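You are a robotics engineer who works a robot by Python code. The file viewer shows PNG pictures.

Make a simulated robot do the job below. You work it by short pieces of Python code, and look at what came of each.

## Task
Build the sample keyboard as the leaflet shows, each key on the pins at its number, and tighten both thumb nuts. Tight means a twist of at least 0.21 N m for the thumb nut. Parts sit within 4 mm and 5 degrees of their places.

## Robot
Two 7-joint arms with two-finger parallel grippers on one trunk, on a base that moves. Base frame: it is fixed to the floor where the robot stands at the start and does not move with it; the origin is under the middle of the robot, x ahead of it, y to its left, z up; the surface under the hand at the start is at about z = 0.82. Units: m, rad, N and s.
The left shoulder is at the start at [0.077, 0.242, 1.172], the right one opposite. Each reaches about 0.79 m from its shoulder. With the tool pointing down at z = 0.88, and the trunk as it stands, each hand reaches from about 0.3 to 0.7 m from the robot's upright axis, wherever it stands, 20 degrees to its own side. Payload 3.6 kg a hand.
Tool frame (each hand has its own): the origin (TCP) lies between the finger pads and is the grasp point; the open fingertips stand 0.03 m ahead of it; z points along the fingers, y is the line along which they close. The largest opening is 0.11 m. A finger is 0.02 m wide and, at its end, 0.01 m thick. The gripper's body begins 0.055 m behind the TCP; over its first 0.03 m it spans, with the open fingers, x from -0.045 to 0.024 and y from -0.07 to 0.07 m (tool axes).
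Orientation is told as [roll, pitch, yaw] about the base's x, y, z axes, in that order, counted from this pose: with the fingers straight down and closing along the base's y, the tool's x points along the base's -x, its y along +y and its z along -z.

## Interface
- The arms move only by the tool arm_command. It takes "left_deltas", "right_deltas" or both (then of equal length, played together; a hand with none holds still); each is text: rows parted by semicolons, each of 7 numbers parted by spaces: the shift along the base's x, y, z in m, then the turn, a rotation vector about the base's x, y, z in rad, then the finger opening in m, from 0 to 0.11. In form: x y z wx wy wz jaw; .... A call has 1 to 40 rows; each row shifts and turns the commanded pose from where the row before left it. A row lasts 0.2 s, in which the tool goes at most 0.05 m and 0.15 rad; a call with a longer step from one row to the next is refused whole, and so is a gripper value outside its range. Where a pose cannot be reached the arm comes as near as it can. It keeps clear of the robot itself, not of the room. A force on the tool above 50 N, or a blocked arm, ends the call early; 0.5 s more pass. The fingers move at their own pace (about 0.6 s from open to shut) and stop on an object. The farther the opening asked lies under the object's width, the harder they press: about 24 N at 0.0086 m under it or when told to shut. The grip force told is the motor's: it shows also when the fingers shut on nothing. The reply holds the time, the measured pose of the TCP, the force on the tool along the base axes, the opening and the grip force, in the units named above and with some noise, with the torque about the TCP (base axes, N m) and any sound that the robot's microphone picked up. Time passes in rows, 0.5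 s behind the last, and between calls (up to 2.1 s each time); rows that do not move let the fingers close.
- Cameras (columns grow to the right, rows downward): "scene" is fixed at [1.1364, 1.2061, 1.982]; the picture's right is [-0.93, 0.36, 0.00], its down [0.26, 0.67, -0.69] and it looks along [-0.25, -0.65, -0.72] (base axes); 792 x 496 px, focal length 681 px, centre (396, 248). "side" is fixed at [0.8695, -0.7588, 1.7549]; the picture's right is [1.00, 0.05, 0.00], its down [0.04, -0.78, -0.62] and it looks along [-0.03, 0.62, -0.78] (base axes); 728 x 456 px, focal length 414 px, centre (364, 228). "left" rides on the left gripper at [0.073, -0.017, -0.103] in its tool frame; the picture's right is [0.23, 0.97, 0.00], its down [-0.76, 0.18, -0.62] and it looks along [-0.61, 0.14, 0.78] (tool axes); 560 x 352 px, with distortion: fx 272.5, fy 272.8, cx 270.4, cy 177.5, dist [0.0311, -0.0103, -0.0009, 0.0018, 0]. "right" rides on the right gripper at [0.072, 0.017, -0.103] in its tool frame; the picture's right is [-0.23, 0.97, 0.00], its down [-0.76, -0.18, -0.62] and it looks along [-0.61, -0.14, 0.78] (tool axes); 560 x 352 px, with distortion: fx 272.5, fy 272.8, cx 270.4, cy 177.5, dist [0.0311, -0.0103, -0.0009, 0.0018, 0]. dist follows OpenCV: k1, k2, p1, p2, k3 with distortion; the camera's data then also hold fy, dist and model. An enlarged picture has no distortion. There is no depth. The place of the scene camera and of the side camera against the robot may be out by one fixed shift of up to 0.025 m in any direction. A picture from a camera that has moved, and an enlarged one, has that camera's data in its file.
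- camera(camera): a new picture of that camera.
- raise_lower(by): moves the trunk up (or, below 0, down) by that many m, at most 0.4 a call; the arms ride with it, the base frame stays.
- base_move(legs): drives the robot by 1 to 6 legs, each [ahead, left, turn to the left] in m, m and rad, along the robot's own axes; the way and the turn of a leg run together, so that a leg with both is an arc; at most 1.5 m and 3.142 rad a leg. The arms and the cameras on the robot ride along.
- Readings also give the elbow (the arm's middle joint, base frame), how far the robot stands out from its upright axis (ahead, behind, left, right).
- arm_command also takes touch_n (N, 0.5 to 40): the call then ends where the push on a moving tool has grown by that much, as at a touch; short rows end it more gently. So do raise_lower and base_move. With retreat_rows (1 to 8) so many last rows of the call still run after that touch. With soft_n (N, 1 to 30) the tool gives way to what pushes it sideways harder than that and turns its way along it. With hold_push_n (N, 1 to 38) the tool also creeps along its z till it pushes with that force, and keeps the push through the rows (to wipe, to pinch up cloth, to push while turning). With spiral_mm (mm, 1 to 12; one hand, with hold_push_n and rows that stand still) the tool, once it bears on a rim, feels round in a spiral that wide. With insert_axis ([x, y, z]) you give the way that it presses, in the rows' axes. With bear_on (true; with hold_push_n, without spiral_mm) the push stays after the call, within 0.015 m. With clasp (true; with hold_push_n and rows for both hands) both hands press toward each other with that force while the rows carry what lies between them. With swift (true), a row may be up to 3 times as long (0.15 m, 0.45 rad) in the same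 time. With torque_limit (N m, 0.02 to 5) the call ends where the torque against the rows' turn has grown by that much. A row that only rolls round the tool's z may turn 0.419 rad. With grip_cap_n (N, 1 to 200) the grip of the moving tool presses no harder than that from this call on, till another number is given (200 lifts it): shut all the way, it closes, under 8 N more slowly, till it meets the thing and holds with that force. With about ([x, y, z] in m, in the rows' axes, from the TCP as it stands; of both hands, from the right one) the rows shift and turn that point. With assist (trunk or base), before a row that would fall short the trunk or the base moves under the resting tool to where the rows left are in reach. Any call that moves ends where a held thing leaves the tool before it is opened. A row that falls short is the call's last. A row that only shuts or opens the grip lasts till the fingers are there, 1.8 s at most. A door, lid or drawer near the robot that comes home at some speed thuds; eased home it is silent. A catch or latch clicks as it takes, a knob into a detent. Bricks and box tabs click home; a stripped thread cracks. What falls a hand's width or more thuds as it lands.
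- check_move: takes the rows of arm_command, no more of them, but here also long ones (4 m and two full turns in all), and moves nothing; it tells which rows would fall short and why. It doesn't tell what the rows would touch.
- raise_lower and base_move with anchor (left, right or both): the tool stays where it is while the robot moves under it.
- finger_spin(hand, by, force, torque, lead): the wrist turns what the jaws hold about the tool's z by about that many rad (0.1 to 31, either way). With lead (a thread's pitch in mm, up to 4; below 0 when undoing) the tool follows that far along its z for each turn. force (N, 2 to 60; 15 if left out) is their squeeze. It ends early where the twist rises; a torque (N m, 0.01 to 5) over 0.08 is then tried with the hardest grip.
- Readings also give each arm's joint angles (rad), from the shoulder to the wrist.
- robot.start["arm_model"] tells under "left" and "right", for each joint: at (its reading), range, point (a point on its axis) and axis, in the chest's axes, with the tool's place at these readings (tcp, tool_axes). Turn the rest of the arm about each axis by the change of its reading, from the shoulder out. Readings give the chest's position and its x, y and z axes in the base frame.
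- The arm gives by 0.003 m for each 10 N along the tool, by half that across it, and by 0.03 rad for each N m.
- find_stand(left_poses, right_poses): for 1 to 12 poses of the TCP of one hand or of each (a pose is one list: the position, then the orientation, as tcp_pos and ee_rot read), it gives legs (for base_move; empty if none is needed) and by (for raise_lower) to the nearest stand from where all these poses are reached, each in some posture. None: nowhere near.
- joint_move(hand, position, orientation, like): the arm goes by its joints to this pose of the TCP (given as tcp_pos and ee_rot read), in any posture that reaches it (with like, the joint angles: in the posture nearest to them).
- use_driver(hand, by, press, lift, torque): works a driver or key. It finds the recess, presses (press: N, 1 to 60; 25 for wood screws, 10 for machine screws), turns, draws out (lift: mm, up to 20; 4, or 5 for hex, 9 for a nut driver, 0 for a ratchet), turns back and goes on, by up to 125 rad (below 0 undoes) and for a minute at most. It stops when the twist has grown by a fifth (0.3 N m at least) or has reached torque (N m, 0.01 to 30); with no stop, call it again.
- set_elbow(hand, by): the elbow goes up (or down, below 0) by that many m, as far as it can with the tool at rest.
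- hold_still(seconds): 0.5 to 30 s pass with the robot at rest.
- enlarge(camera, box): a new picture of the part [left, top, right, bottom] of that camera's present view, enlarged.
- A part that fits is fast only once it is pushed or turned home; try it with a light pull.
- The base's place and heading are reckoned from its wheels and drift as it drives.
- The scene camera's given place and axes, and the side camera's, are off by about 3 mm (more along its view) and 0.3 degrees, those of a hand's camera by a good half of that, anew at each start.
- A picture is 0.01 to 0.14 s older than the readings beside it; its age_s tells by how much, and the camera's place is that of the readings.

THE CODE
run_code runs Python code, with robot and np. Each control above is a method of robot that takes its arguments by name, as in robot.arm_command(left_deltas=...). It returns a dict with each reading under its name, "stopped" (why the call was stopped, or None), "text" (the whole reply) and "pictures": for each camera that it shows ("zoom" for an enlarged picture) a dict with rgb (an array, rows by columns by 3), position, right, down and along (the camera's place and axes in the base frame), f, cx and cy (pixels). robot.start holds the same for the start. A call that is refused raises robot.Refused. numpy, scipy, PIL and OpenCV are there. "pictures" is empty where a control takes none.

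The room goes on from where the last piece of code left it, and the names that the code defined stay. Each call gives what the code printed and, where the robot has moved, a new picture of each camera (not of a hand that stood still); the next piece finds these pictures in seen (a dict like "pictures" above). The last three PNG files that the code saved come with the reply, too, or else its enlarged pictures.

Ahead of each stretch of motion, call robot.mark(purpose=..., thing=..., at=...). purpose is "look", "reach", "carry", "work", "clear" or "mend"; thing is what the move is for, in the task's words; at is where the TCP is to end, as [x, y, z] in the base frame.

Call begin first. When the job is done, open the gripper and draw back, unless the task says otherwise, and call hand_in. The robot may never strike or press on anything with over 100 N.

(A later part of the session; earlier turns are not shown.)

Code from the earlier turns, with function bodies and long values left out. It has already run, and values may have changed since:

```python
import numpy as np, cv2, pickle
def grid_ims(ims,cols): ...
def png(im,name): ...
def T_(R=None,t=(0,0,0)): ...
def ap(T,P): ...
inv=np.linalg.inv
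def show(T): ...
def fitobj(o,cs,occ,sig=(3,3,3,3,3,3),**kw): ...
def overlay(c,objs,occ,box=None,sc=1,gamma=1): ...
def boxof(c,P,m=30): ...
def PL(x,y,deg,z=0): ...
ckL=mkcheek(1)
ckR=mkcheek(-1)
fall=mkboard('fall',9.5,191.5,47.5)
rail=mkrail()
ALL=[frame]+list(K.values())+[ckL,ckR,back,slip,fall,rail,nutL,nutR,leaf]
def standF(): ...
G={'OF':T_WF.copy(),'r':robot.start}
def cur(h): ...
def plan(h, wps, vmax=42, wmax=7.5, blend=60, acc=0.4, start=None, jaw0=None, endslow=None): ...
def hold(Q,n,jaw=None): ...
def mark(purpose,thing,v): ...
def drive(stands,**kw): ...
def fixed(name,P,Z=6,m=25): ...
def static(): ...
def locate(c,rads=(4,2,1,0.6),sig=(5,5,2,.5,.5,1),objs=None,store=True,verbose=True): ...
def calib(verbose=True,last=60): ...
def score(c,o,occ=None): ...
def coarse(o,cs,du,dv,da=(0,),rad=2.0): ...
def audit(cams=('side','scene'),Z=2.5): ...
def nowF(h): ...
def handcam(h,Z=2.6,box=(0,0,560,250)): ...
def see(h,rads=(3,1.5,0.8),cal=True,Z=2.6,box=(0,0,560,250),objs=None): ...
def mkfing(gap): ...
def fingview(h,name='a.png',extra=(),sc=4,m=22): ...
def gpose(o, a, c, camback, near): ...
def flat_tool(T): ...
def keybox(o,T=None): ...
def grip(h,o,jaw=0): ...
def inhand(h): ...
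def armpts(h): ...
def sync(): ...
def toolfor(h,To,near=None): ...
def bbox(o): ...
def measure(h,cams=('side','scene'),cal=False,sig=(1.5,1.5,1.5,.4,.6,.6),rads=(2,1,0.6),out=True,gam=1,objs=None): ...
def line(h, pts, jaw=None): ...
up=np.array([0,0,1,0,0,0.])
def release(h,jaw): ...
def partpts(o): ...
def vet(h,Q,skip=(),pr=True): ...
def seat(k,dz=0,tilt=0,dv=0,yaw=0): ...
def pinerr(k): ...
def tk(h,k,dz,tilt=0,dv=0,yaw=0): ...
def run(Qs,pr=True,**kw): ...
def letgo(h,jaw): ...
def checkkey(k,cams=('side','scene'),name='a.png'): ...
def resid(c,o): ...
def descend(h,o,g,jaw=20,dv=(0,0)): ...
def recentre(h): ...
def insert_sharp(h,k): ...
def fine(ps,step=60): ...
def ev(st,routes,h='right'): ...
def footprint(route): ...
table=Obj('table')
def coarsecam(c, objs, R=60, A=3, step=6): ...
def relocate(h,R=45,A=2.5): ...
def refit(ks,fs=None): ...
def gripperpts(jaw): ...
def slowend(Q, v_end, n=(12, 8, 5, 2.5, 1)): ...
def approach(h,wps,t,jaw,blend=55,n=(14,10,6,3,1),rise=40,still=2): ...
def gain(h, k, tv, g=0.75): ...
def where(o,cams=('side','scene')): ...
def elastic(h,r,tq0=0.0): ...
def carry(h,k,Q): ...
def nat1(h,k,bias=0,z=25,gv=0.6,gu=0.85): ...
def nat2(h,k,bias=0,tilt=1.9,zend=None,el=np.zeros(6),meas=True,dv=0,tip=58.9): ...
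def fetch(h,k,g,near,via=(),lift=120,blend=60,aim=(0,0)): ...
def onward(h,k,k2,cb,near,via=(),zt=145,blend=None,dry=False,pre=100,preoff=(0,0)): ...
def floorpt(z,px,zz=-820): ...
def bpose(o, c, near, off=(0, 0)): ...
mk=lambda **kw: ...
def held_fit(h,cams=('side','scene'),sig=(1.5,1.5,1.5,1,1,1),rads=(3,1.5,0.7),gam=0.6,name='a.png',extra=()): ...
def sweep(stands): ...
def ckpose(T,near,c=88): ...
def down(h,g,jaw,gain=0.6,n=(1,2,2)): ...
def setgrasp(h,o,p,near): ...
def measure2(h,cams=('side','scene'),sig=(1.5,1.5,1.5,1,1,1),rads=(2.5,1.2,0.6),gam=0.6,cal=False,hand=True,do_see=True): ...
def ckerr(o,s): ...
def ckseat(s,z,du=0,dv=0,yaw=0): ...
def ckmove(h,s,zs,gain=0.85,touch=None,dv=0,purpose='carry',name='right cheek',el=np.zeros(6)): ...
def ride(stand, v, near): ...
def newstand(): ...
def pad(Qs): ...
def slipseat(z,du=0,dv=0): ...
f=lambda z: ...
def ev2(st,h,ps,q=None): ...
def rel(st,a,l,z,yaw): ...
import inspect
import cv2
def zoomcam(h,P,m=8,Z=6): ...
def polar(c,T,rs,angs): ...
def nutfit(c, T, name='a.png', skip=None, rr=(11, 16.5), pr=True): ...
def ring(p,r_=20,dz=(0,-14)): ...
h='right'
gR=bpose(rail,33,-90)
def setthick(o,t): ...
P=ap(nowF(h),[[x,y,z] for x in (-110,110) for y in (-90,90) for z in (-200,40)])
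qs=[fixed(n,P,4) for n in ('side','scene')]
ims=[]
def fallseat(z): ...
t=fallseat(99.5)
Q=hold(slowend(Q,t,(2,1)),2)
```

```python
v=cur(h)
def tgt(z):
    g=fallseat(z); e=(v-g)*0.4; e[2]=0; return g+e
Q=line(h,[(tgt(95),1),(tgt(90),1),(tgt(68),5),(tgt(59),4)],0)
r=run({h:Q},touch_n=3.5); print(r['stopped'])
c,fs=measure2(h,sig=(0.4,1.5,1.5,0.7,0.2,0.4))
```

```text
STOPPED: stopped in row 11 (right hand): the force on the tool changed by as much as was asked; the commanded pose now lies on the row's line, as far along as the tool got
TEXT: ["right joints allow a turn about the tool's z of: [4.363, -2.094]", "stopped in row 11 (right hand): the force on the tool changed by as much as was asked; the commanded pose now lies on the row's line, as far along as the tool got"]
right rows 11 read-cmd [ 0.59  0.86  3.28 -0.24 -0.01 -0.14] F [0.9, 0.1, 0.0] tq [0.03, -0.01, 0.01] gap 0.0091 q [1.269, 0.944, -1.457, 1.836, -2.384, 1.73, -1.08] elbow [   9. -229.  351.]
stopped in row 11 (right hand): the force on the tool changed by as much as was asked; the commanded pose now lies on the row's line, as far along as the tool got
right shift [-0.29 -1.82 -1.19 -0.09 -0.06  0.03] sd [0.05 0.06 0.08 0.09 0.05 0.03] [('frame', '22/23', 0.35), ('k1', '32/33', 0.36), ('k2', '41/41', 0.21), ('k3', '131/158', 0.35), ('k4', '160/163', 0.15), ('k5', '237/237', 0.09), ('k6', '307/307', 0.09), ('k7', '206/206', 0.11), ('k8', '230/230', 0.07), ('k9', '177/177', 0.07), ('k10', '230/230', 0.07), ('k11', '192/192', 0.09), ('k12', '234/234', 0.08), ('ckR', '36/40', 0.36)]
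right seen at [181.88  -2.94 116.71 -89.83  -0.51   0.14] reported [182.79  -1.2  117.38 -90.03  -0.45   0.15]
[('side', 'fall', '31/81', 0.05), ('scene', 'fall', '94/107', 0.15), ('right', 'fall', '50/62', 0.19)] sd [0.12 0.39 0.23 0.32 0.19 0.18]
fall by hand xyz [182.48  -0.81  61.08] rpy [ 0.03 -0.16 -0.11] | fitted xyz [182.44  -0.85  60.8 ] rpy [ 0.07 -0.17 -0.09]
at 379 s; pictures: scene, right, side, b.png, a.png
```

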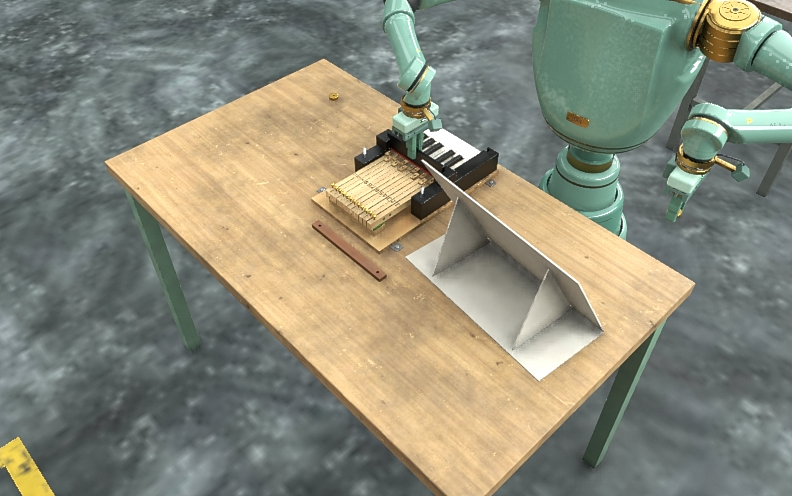

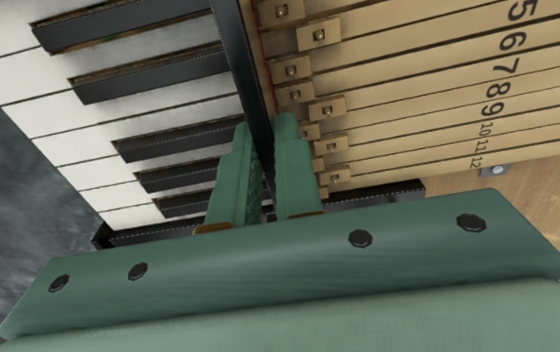

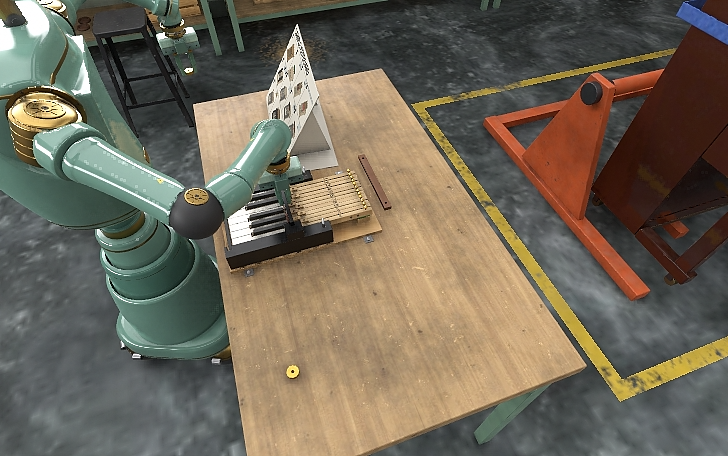

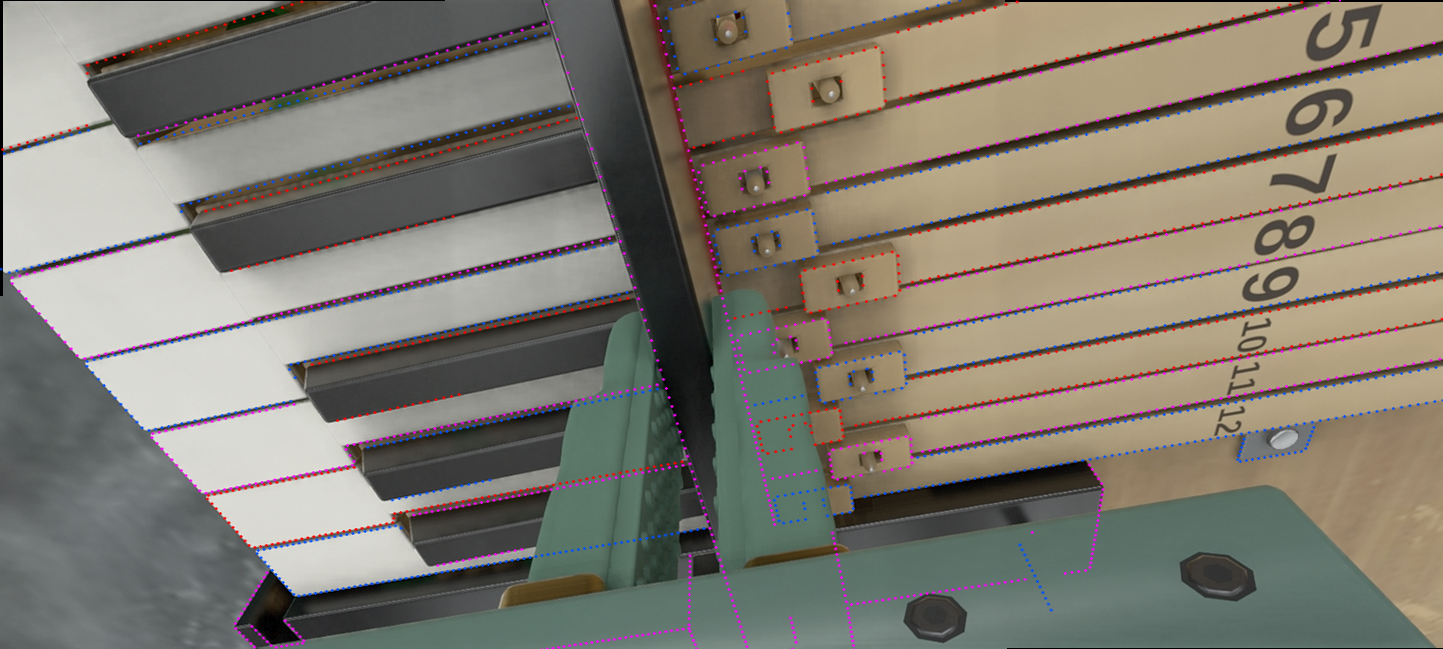

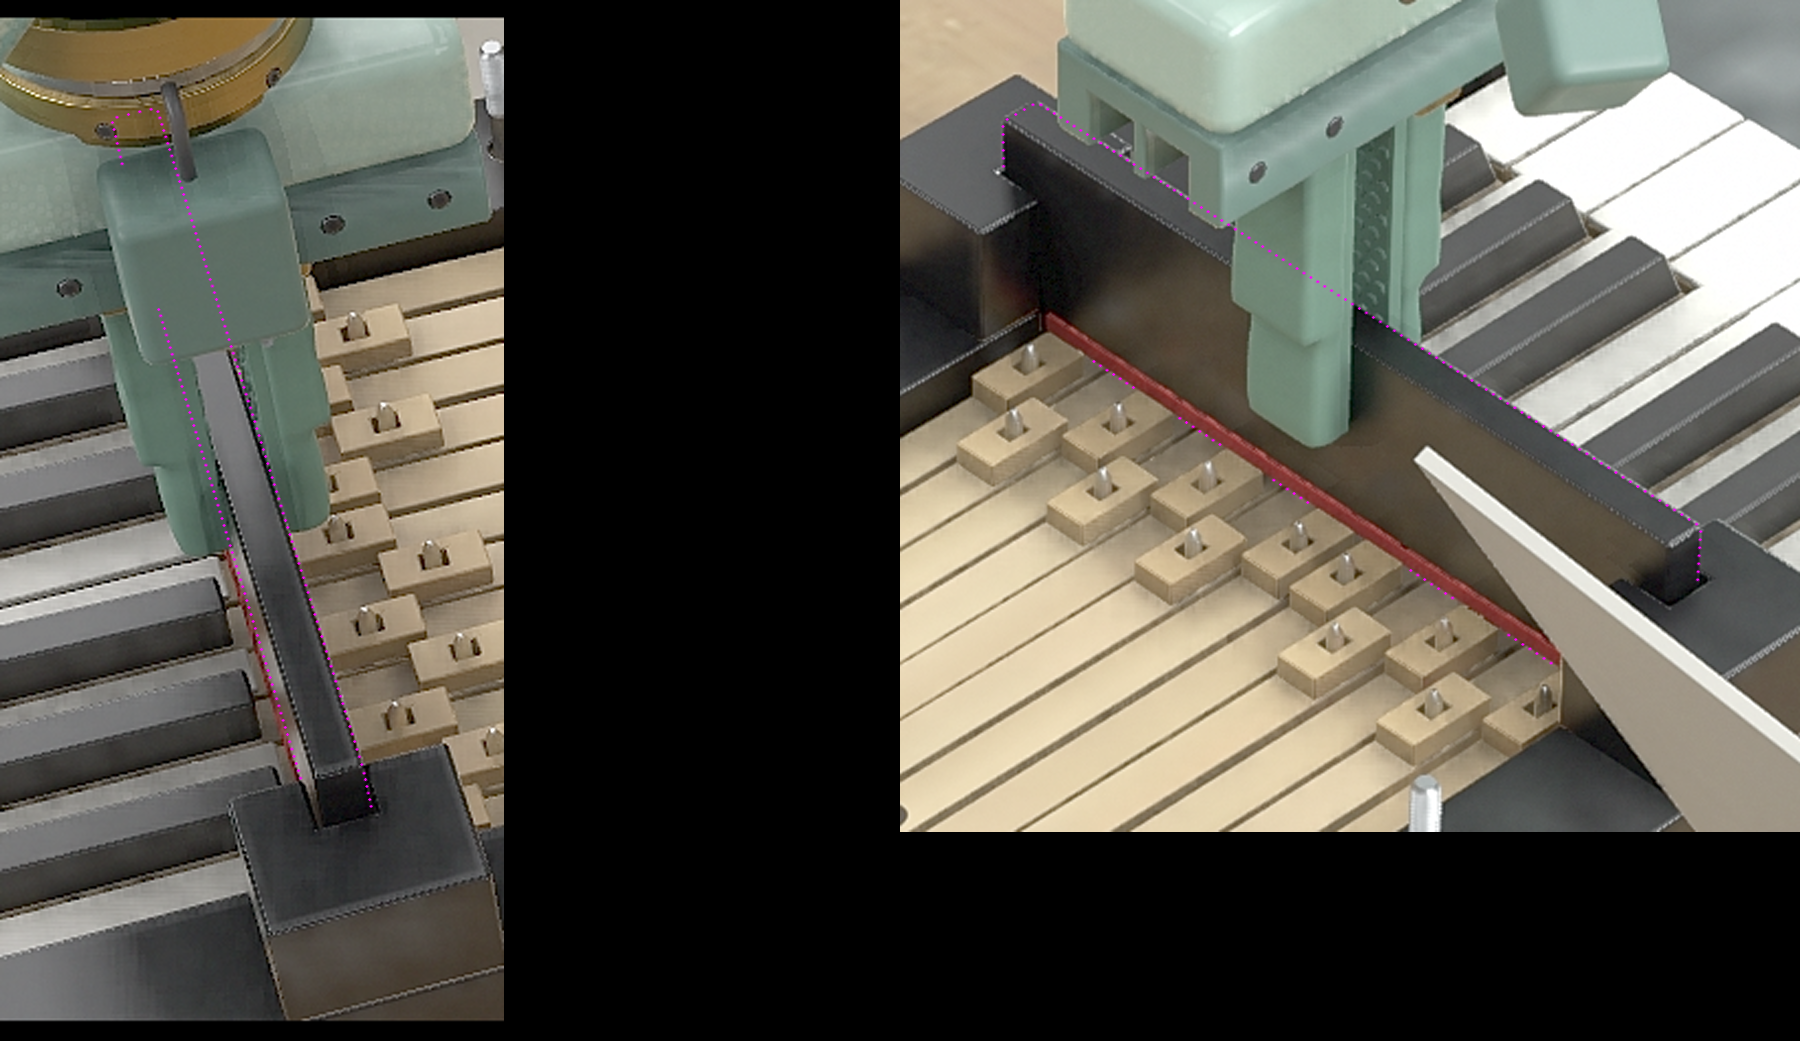

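```python
S2=(-218,110,32)
pk=ride(S2,np.r_[320,-40,178,-90,0,0],-110); print(pk)
mark('clear','fallboard',pk)
letgo(h,22)
fall.T=PL(182.4,-0.8,0,60.3)
v=cur(h)
Q=plan(h,[(np.r_[v[:2],172,v[3],0,0],24),(pk,36)],blend=28)
vet(h,Q)
ev2(S2,'right',[np.r_[320,-40,178,-90],np.r_[465,30,120,-90],gR[:4]+[0,0,45,0],gR[:4],np.r_[465,50,110,-90],np.r_[350,-10,160,-90],np.r_[260,0,160,-90],np.r_[260,0,99,-90]]);
```

```text
[ 129.9415 -147.7719  178.     -115.1731    0.        0.    ]
TEXT: ["right joints allow a turn about the tool's z of: [4.363, -2.094]"]
arm-leaf 136 139 149 180 215 252 277 286
grip-obj 5fall 6fall 17fall 36fall 38fall 43fall 57ckR 61ckR
every row is in reach j7 [-1.09 -0.95] j4 [1.83 2.02]
right (-218, 110, 32) leaf [124. 101. 100. 122. 113. 118. 119. 116.  91.  82.  92.  91. 103.  97.  93.] min 82 j4 0.91-2.22 j7 -1.27 -0.60 every row is in reach
at 380 s; pictures: scene, right, side
```

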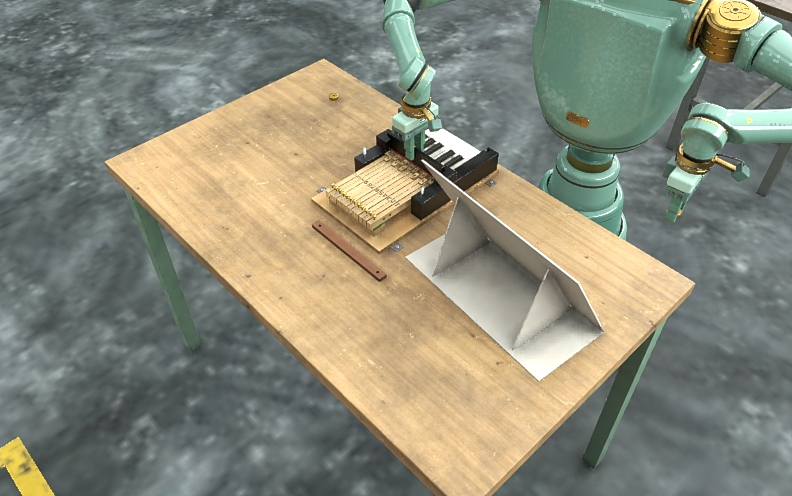

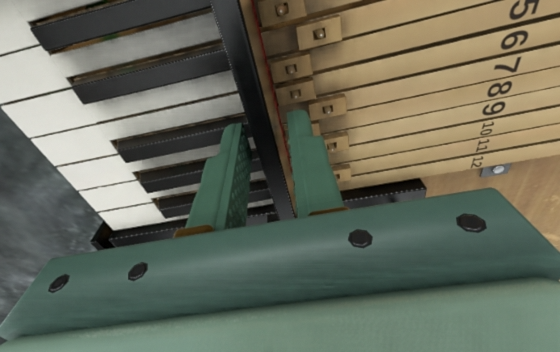

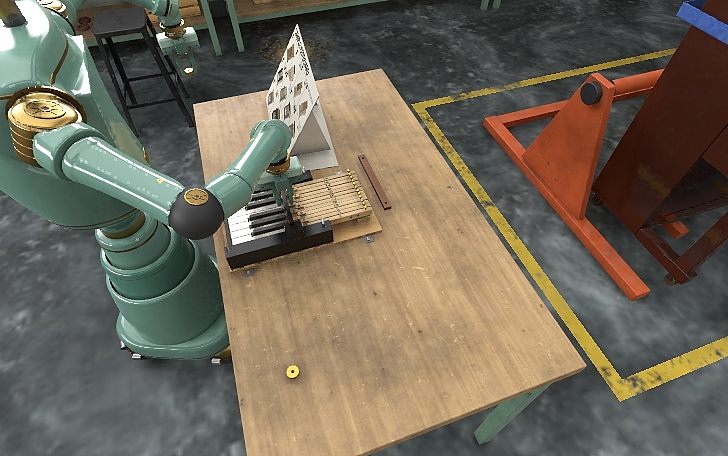

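```python
r=run({h:Q})
fs=[fixed(n,bbox(fall)) for n in ('side','scene')]
fitobj(fall,fs,ALL,(1.5,1.5,1.5,1,2,1),rads=(2.5,1.2,0.6),verbose=False); print(show(fall.T))
png(grid_ims([overlay(q,[fall],ALL,boxof(q,bbox(fall),50),1.8,0.6) for q in fs],2),'a.png')
sweep([S2])
print(rail.name,[resid(q,rail) for q in [fixed(n,bbox(rail)) for n in ('side','scene')]])
```

```text
TEXT: ["right joints allow a turn about the tool's z of: [4.014, -2.094]"]
right rows 7 read-cmd [ 1.19  0.42 -0.47 -0.18 -0.07  0.17] F [-1.2, -0.1, -0.4] tq [-0.02, -0.02, 0.01] gap 0.0361 q [1.264, 1.431, -1.351, 2.021, -2.227, 1.73, -0.944] elbow [-105. -314.  406.]
xyz [182.03  -0.99  59.96] rpy [0.08 0.12 0.17]
leg [ 0.04 -0.13  0.44] leaf L,R [246. 125.] parts L,R [232.  41.] table edge 190.0 leg 513.0 u -293.0 -218.0 v 110.0 218.0 hands [array([-99., 567., 200.]), array([320., -41., 178.])]
rail [(288, 288, 0.21), (224, 288, 0.1)]
at 381 s; pictures: scene, right, side, a.png
```

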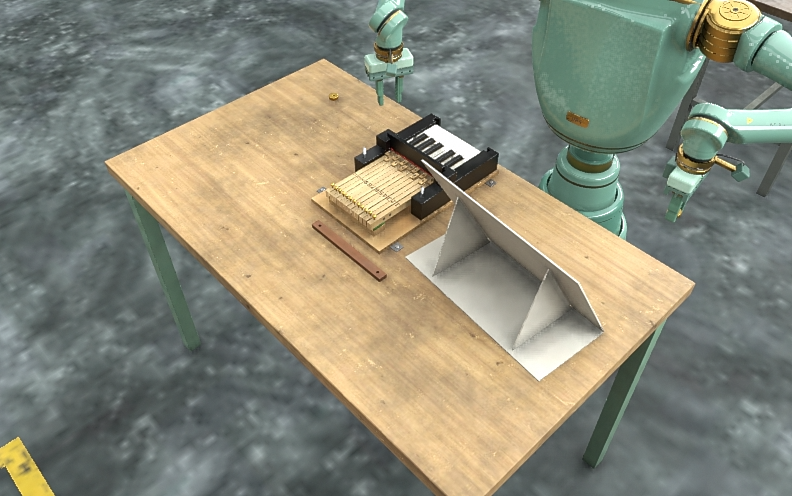

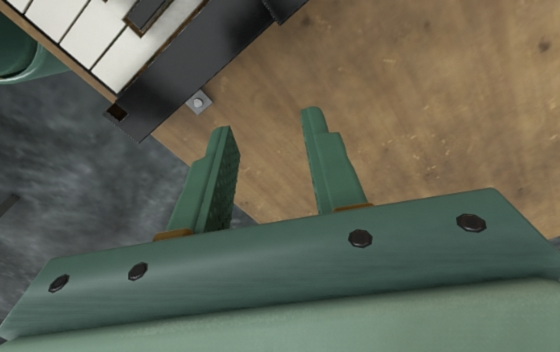

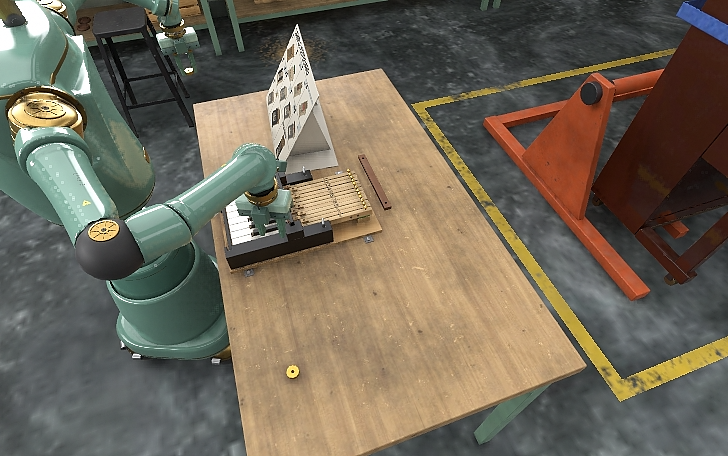

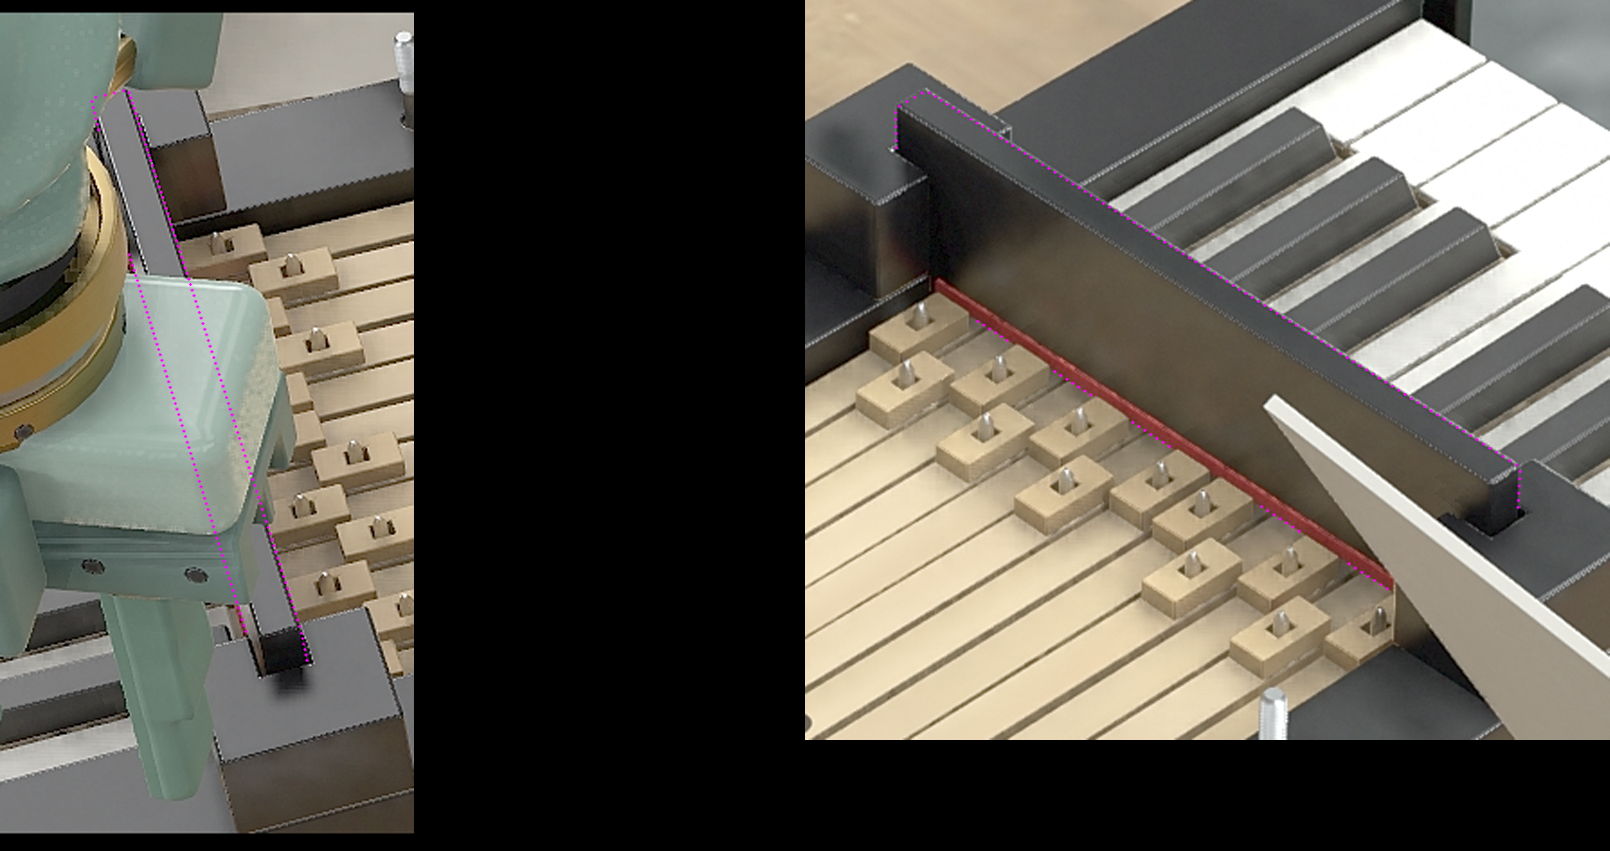

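```python
gR=bpose(rail,33,-90)
mark('reach','stop rail',gR)
r=drive([S2]); print(r['stopped'])
newstand()
c=relocate(h,10,1.5)
c=handcam(h)
png(overlay(c,[table]+static(),ALL,gamma=0.7),'b.png')
print(cur(h),show(standF()))
```

```text
left TCP [-101.74  567.88  199.82  -57.58    0.27    0.18] F [-0.7, 0.7, -0.6] tq [-0.01, -0.01, 0.0] gap 0.0257 23.5 q [1.408, 1.351, -1.449, 2.283, 2.019, -1.831, -0.061] elbow [-380.  642.  411.]
right TCP [320.87 -36.43 177.77 -89.6   -0.24   0.12] F [-0.2, 0.0, -0.4] tq [0.01, -0.02, -0.01] gap 0.0361 0.1 q [1.265, 1.429, -1.351, 2.021, -2.231, 1.731, -0.944] elbow [ 186. -288.  408.]
legs [[0.0353, -0.1282, 0.4394]] stand xyz [-214.5   111.97 -820.32] rpy [ 0.08 -0.04 32.5 ] chest [0.2064, -0.0176, 1.2532] [0.6217, 0.7775, -0.0945]
None
coarse [-1. -1.  1.] 13570 median 9067 next [(12405, [-10.0, -1.0, 1.0])]
[321.4171 -36.3579 177.2631 -89.2383  -0.1759   0.1209] xyz [-217.    106.87 -820.32] rpy [ 0.08 -0.04 33.05]
at 383 s; pictures: scene, right, left, side, b.png
```

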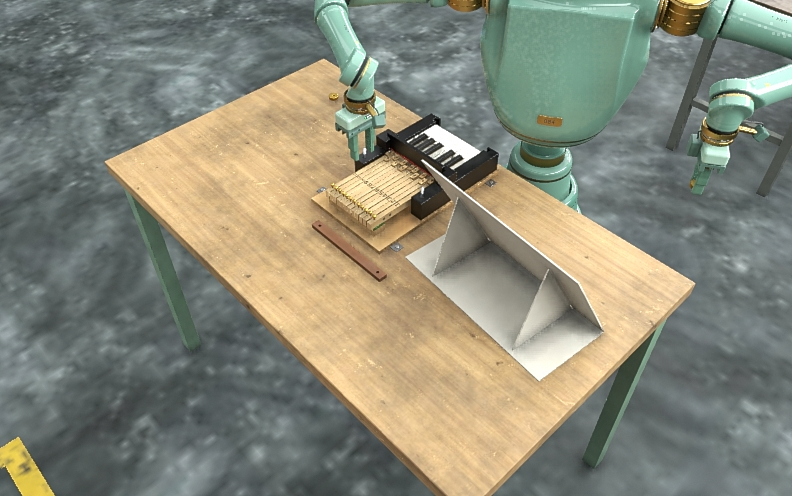

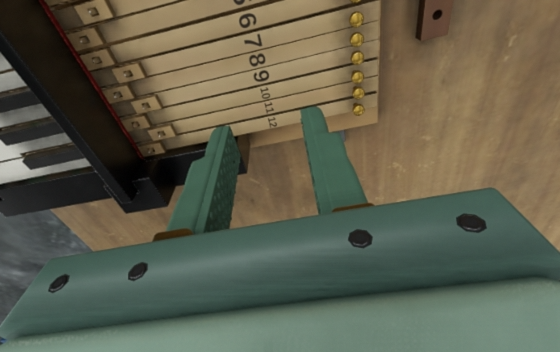

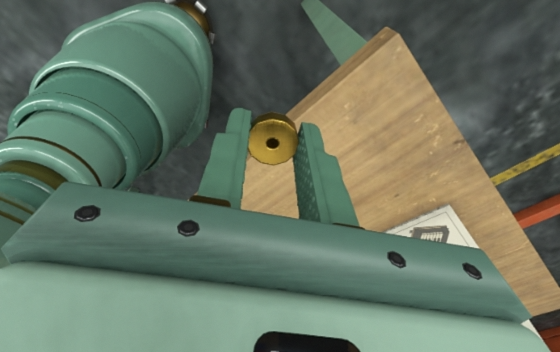

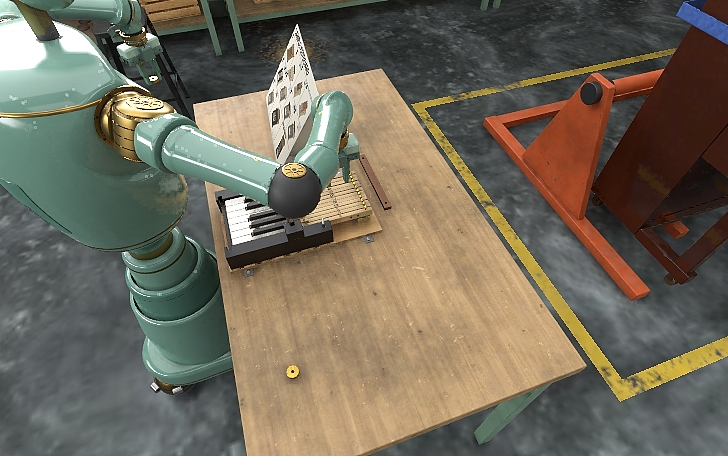

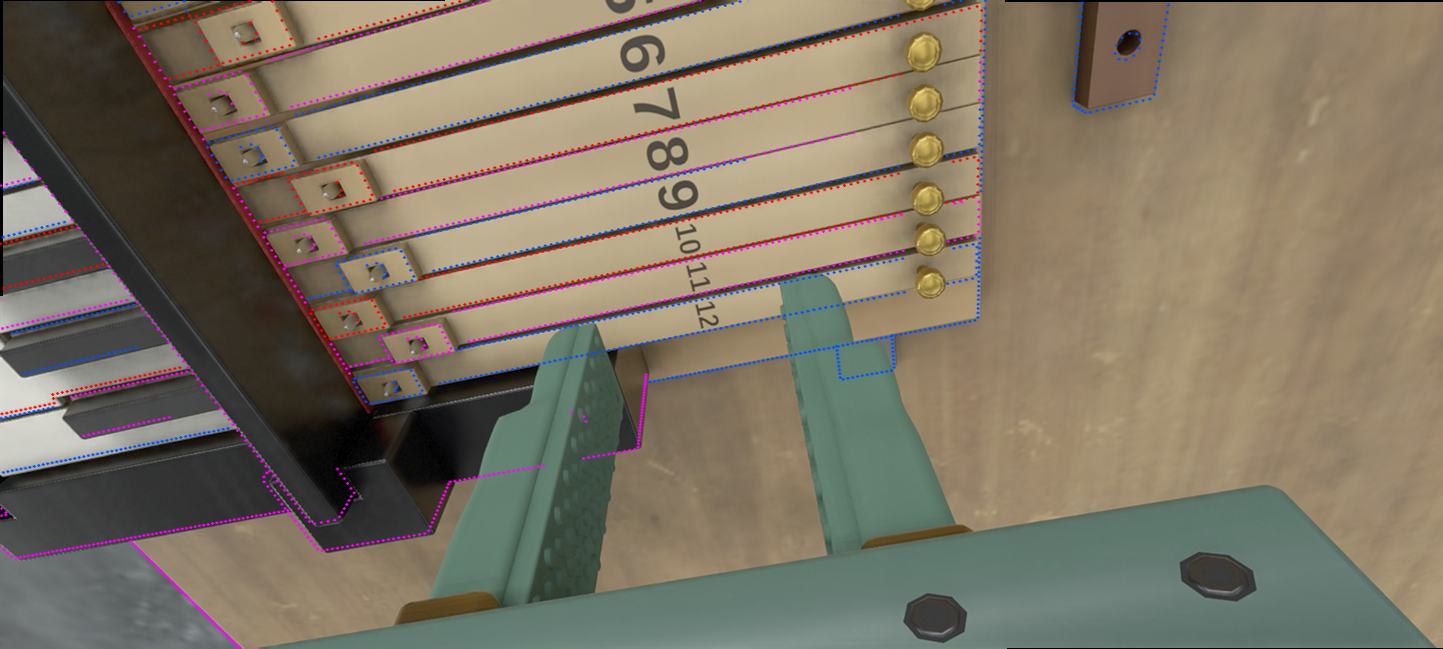

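```python
c=see(h,cal=False)
hov=gR+32*up
Q=plan(h,[(np.r_[455,10,140,-90,0,0],36),(hov+25*up,36),(hov,36)],blend=[70,25],endslow=0.6)
Q=hold(Q,2)
vet(h,Q)
```

```text
right shift [-0.84  0.09  0.64 -0.2  -0.22 -0.58] sd [0.04 0.03 0.06 0.08 0.06 0.03] [('frame', '103/103', 0.1), ('k3', '8/8', 0.1), ('k4', '64/65', 0.17), ('k5', '125/125', 0.06), ('k6', '200/200', 0.07), ('k7', '235/245', 0.06), ('k8', '215/215', 0.04), ('k9', '228/228', 0.08), ('k10', '251/251', 0.05), ('k11', '246/246', 0.08), ('k12', '230/231', 0.15), ('ckR', '162/166', 0.2), ('fall', '96/102', 0.18), ('rail', '52/53', 0.23)]
right seen at [320.49 -36.02 177.84 -89.57  -0.29  -0.  ] reported [321.42 -36.36 177.26 -89.24  -0.18   0.12]
arm-leaf 120 116 107 102 106 113 115 113 113 113 113
grip-obj 80frame 77k10 67k8 59k6 46k6 41k6 35k3 30k1 24rail 24rail 24rail
every row is in reach j7 [-0.94 -1.22] j4 [1.01 2.02]
at 383 s; pictures: scene, side, 2024_zoom.png, 2025_zoom.png, 2026_zoom.png
```

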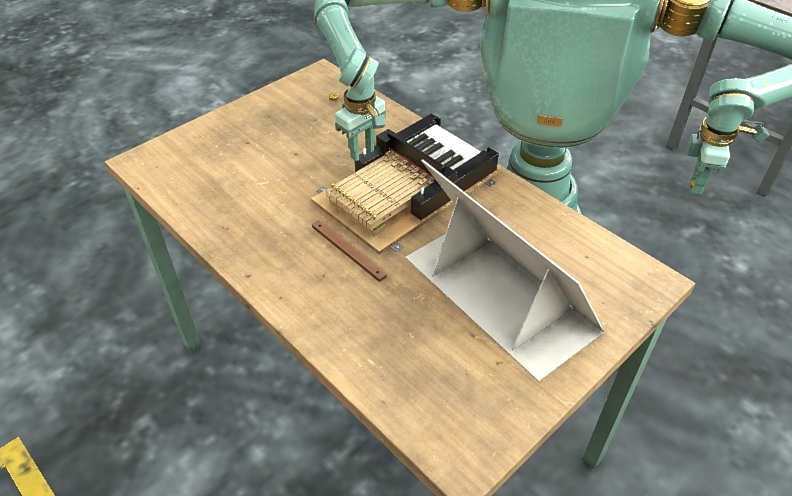

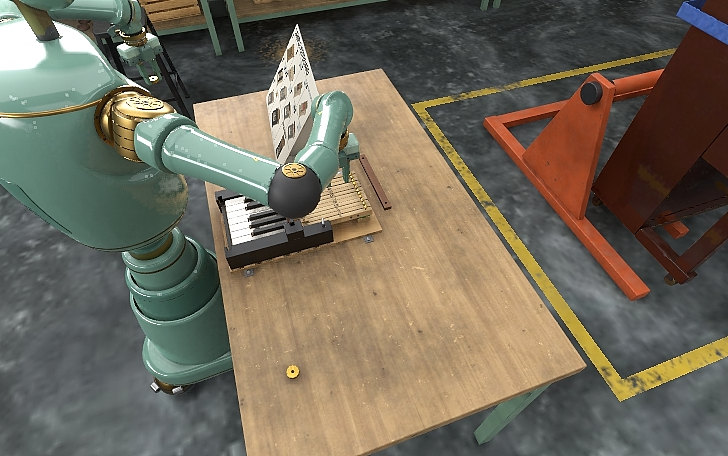

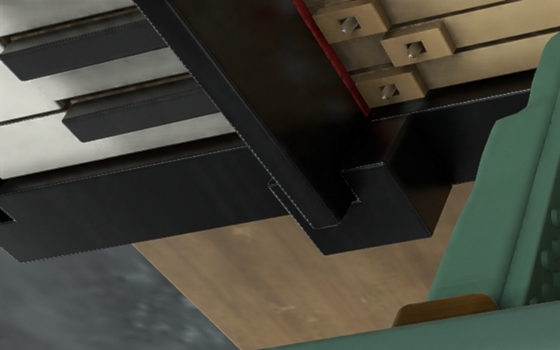

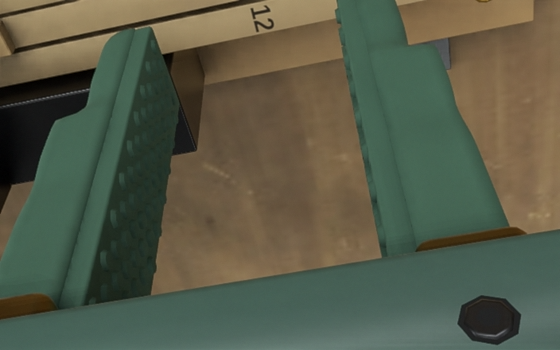

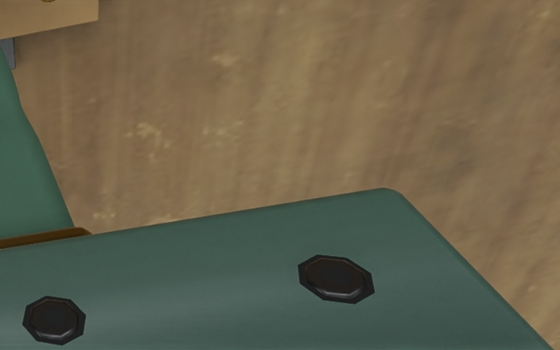

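```python
r=run({h:Q})
c=see(h,cal=False)
png(overlay(c,[table]+static(),ALL,gamma=0.7),'b.png')
print(cur(h),gR)
```

```text
TEXT: ["right joints allow a turn about the tool's z of: [4.363, -1.745]"]
right rows 10 read-cmd [ 1.29 -3.18 -2.43 -0.   -0.01  0.1 ] F [0.02, 0.34, -0.75] tq [0.05, 0.0, -0.03] gap 0.0361 q [1.222, 0.77, -1.367, 1.002, -2.238, 1.564, -1.236] elbow [ 254. -114.  329.]
right shift [ 1.52 -1.98 -1.87  0.03 -0.04  0.03] sd [0.09 0.11 0.15 0.11 0.1  0.08] [('frame', '105/106', 0.26), ('k1', '72/72', 0.21), ('k2', '73/73', 0.2), ('k3', '86/86', 0.08), ('k4', '52/60', 0.13), ('k5', '10/17', 0.05), ('back', '19/19', 0.24), ('rail', '135/153', 0.35)]
right seen at [466.63  65.94  63.13 -90.01   0.01   0.08] reported [466.5   65.49  61.87 -89.69   0.11   0.23]
[466.6297  65.9436  63.13   -90.0085   0.0117   0.0833] [465.1209  67.937   33.     -90.0246   0.       0.    ]
at 385 s; pictures: scene, right, side, b.png
```

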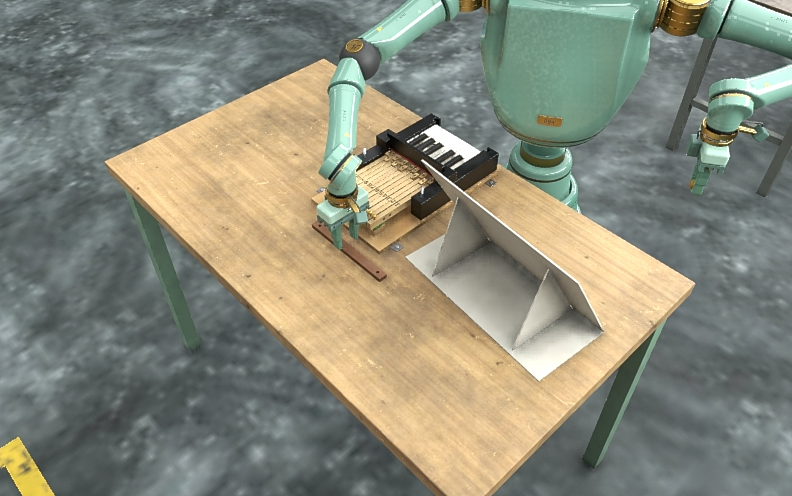

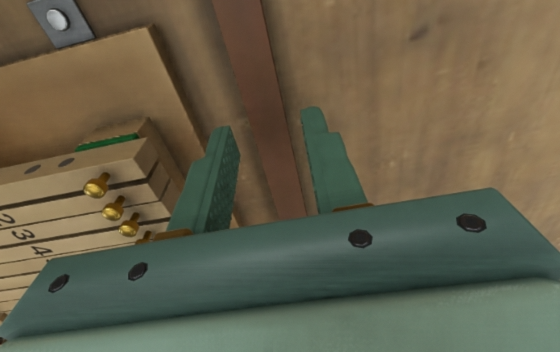

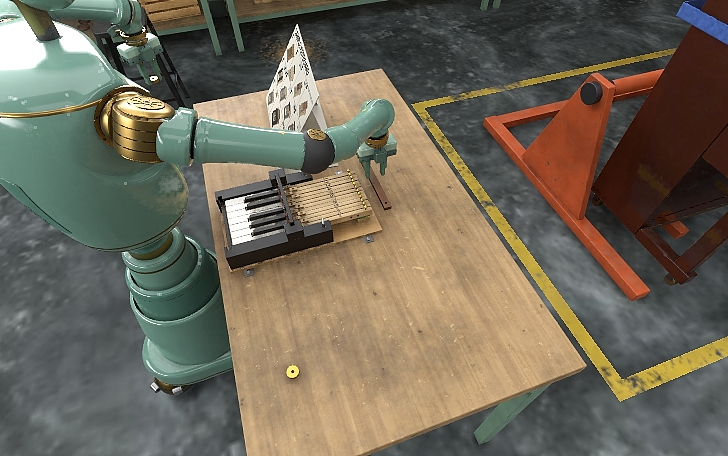

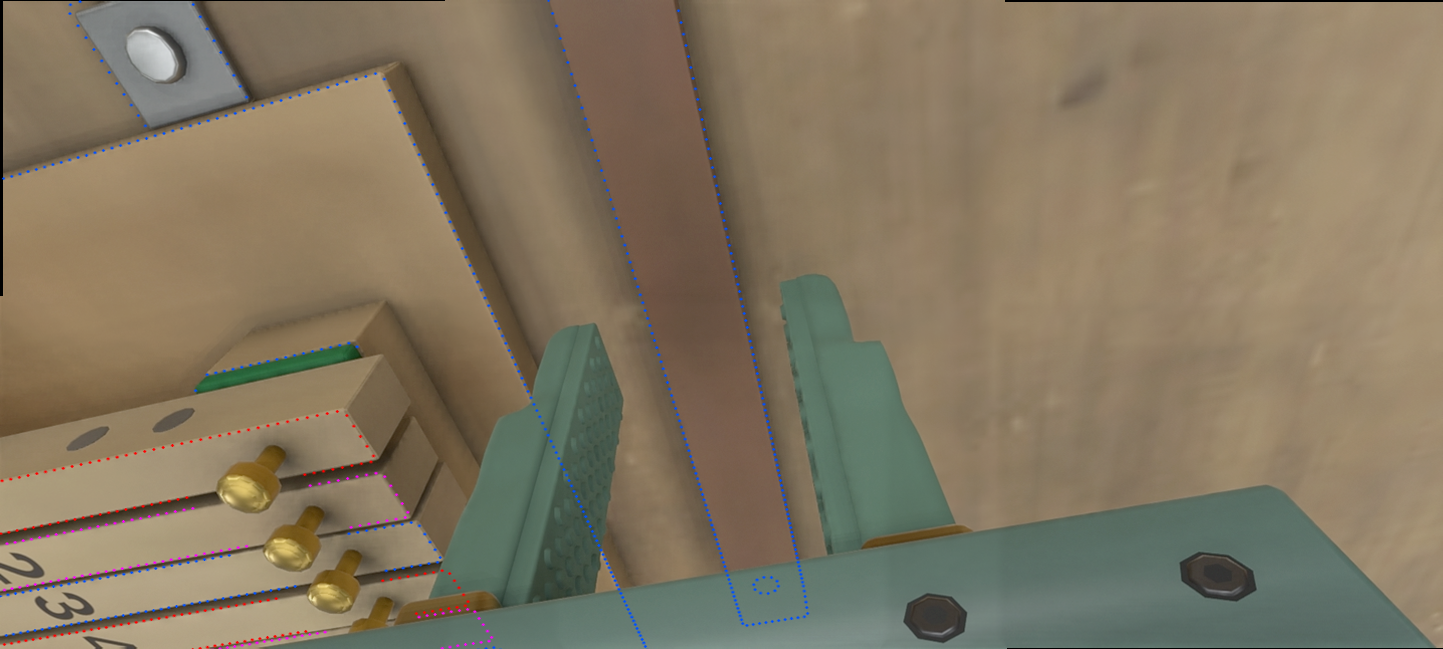

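```python
g=gR+0.5*up
v=cur(h); e=(v-g)*0.3; e[2]=0; g=g+e
r=run({h:hold(line(h,[(g+14*up,1),(g+3*up,1),(g,1)],32),2)})
c=see(h,cal=False)
print(cur(h),gR)
```

```text
TEXT: ["right joints allow a turn about the tool's z of: [4.363, -1.745]"]
right rows 5 read-cmd [-0.66  1.44  2.21  0.01  0.02  0.05] F [-0.05, 0.12, -0.16] tq [-0.01, -0.04, 0.02] gap 0.0317 q [1.178, 0.723, -1.36, 0.92, -2.225, 1.501, -1.244] elbow [ 250. -100.  318.]
right shift [ 0.53  0.67  2.16  0.02 -0.05  0.01] sd [0.11 0.13 0.17 0.12 0.11 0.09] [('frame', '82/89', 0.13), ('k1', '49/49', 0.24), ('k2', '21/21', 0.32), ('back', '20/20', 0.26), ('rail', '121/127', 0.31)]
right seen at [466.1   68.01  35.65 -90.     0.04   0.05] reported [464.7   68.37  34.46 -89.69   0.12   0.22]
[466.103   68.009   35.6531 -90.0023   0.0354   0.0468] [465.1209  67.937   33.     -90.0246   0.       0.    ]
at 386 s; pictures: scene, right, side, 2043_zoom.png, 2044_zoom.png, 2045_zoom.png
```

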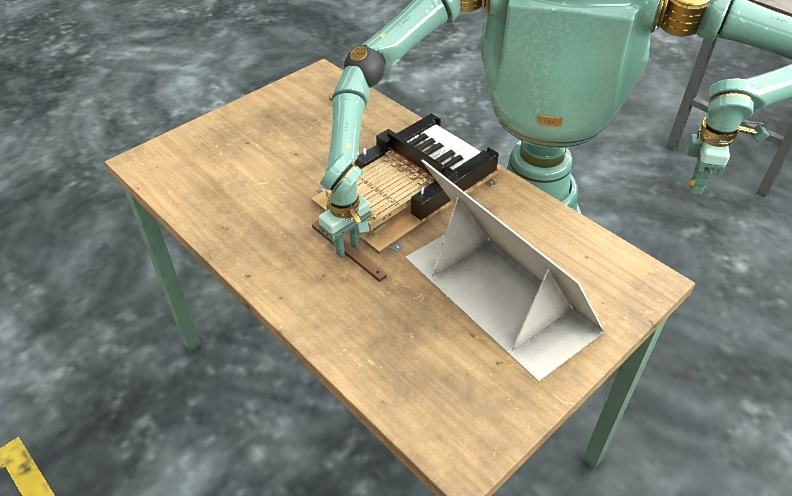

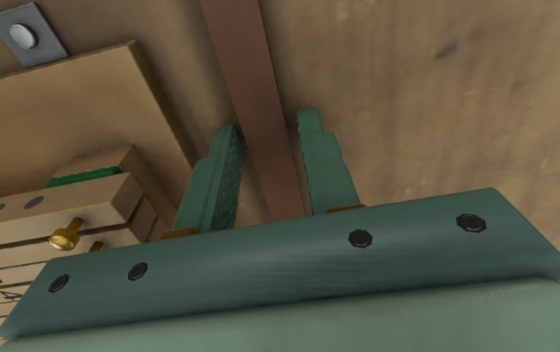

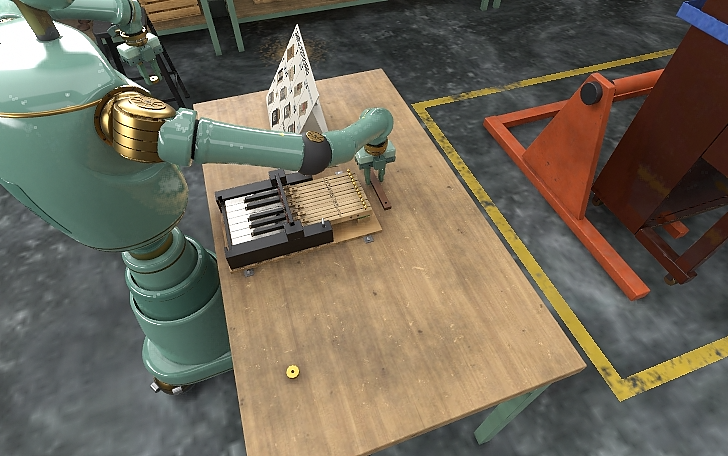

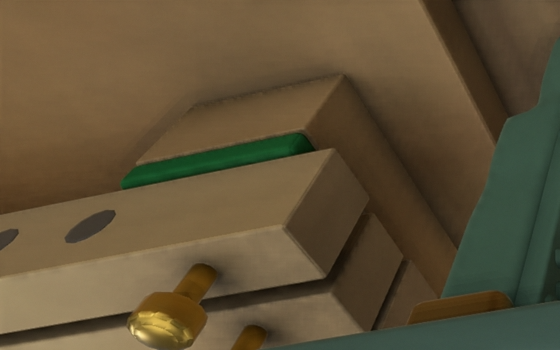

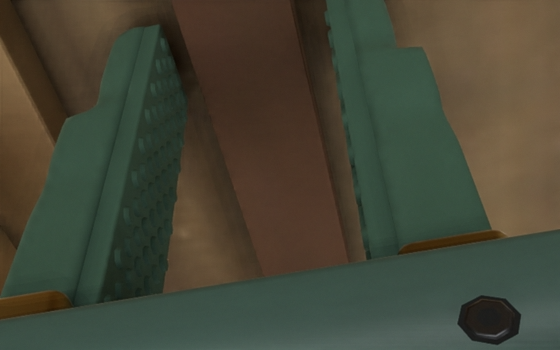

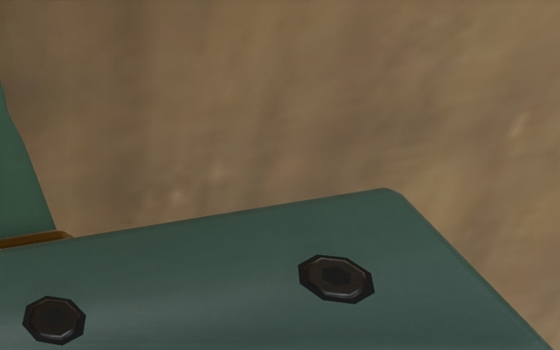

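```python
v=cur(h); g=v+[-0.7,0,-2.3,0,0,0]
Q=hold(line(h,[(g,1)],27),1); Q=hold(Q,1,0)
r=run({h:Q}); print(r[h+'_finger_force'])
c=see(h,cal=False,objs=[o for o in static() if o is not rail]) if 'objs' in inspect.signature(see).parameters else None
G['held'][h]=rail; G['inhand'][h]=inv(nowF(h))@rail.T
c,fs=measure2(h,sig=(1.5,1,0.5,0.3,0.5,0.5),do_see=False)
print(show(G['inhand'][h]))
```

```text
TEXT: ["right joints allow a turn about the tool's z of: [4.363, -1.745]"]
right rows 3 read-cmd [ 1.56 -0.74 -0.77  0.05 -0.02  0.02] F [0.18, -0.26, -0.13] tq [0.02, 0.01, -0.01] gap 0.0209 q [1.176, 0.719, -1.36, 0.916, -2.225, 1.497, -1.243] elbow [ 251. -100.  318.]
24.6
right shift [-0.58  0.14 -0.27  0.03  0.03  0.  ] sd [0.18 0.15 0.23 0.12 0.12 0.1 ] [('frame', '86/91', 0.08), ('k1', '47/47', 0.27), ('k2', '13/13', 0.23), ('back', '20/20', 0.22)]
right seen at [464.82  68.15  33.07 -89.95   0.04   0.08] reported [465.56  67.64  31.38 -89.64   0.1    0.24]
[('side', 'rail', '158/208', 0.15), ('scene', 'rail', '170/207', 0.03), ('right', 'rail', '47/73', 0.12)] sd [0.08 0.12 0.12 0.13 0.48 0.09]
rail by hand xyz [465.12  67.94  -0.  ] rpy [-0.    0.   -0.02] | fitted xyz [465.1   68.35   0.58] rpy [ 0.01 -0.05 -0.05]
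xyz [ 0.18  0.32 32.49] rpy [179.97   0.14  90.1 ]
at 387 s; pictures: scene, right, side, b.png, a.png
```

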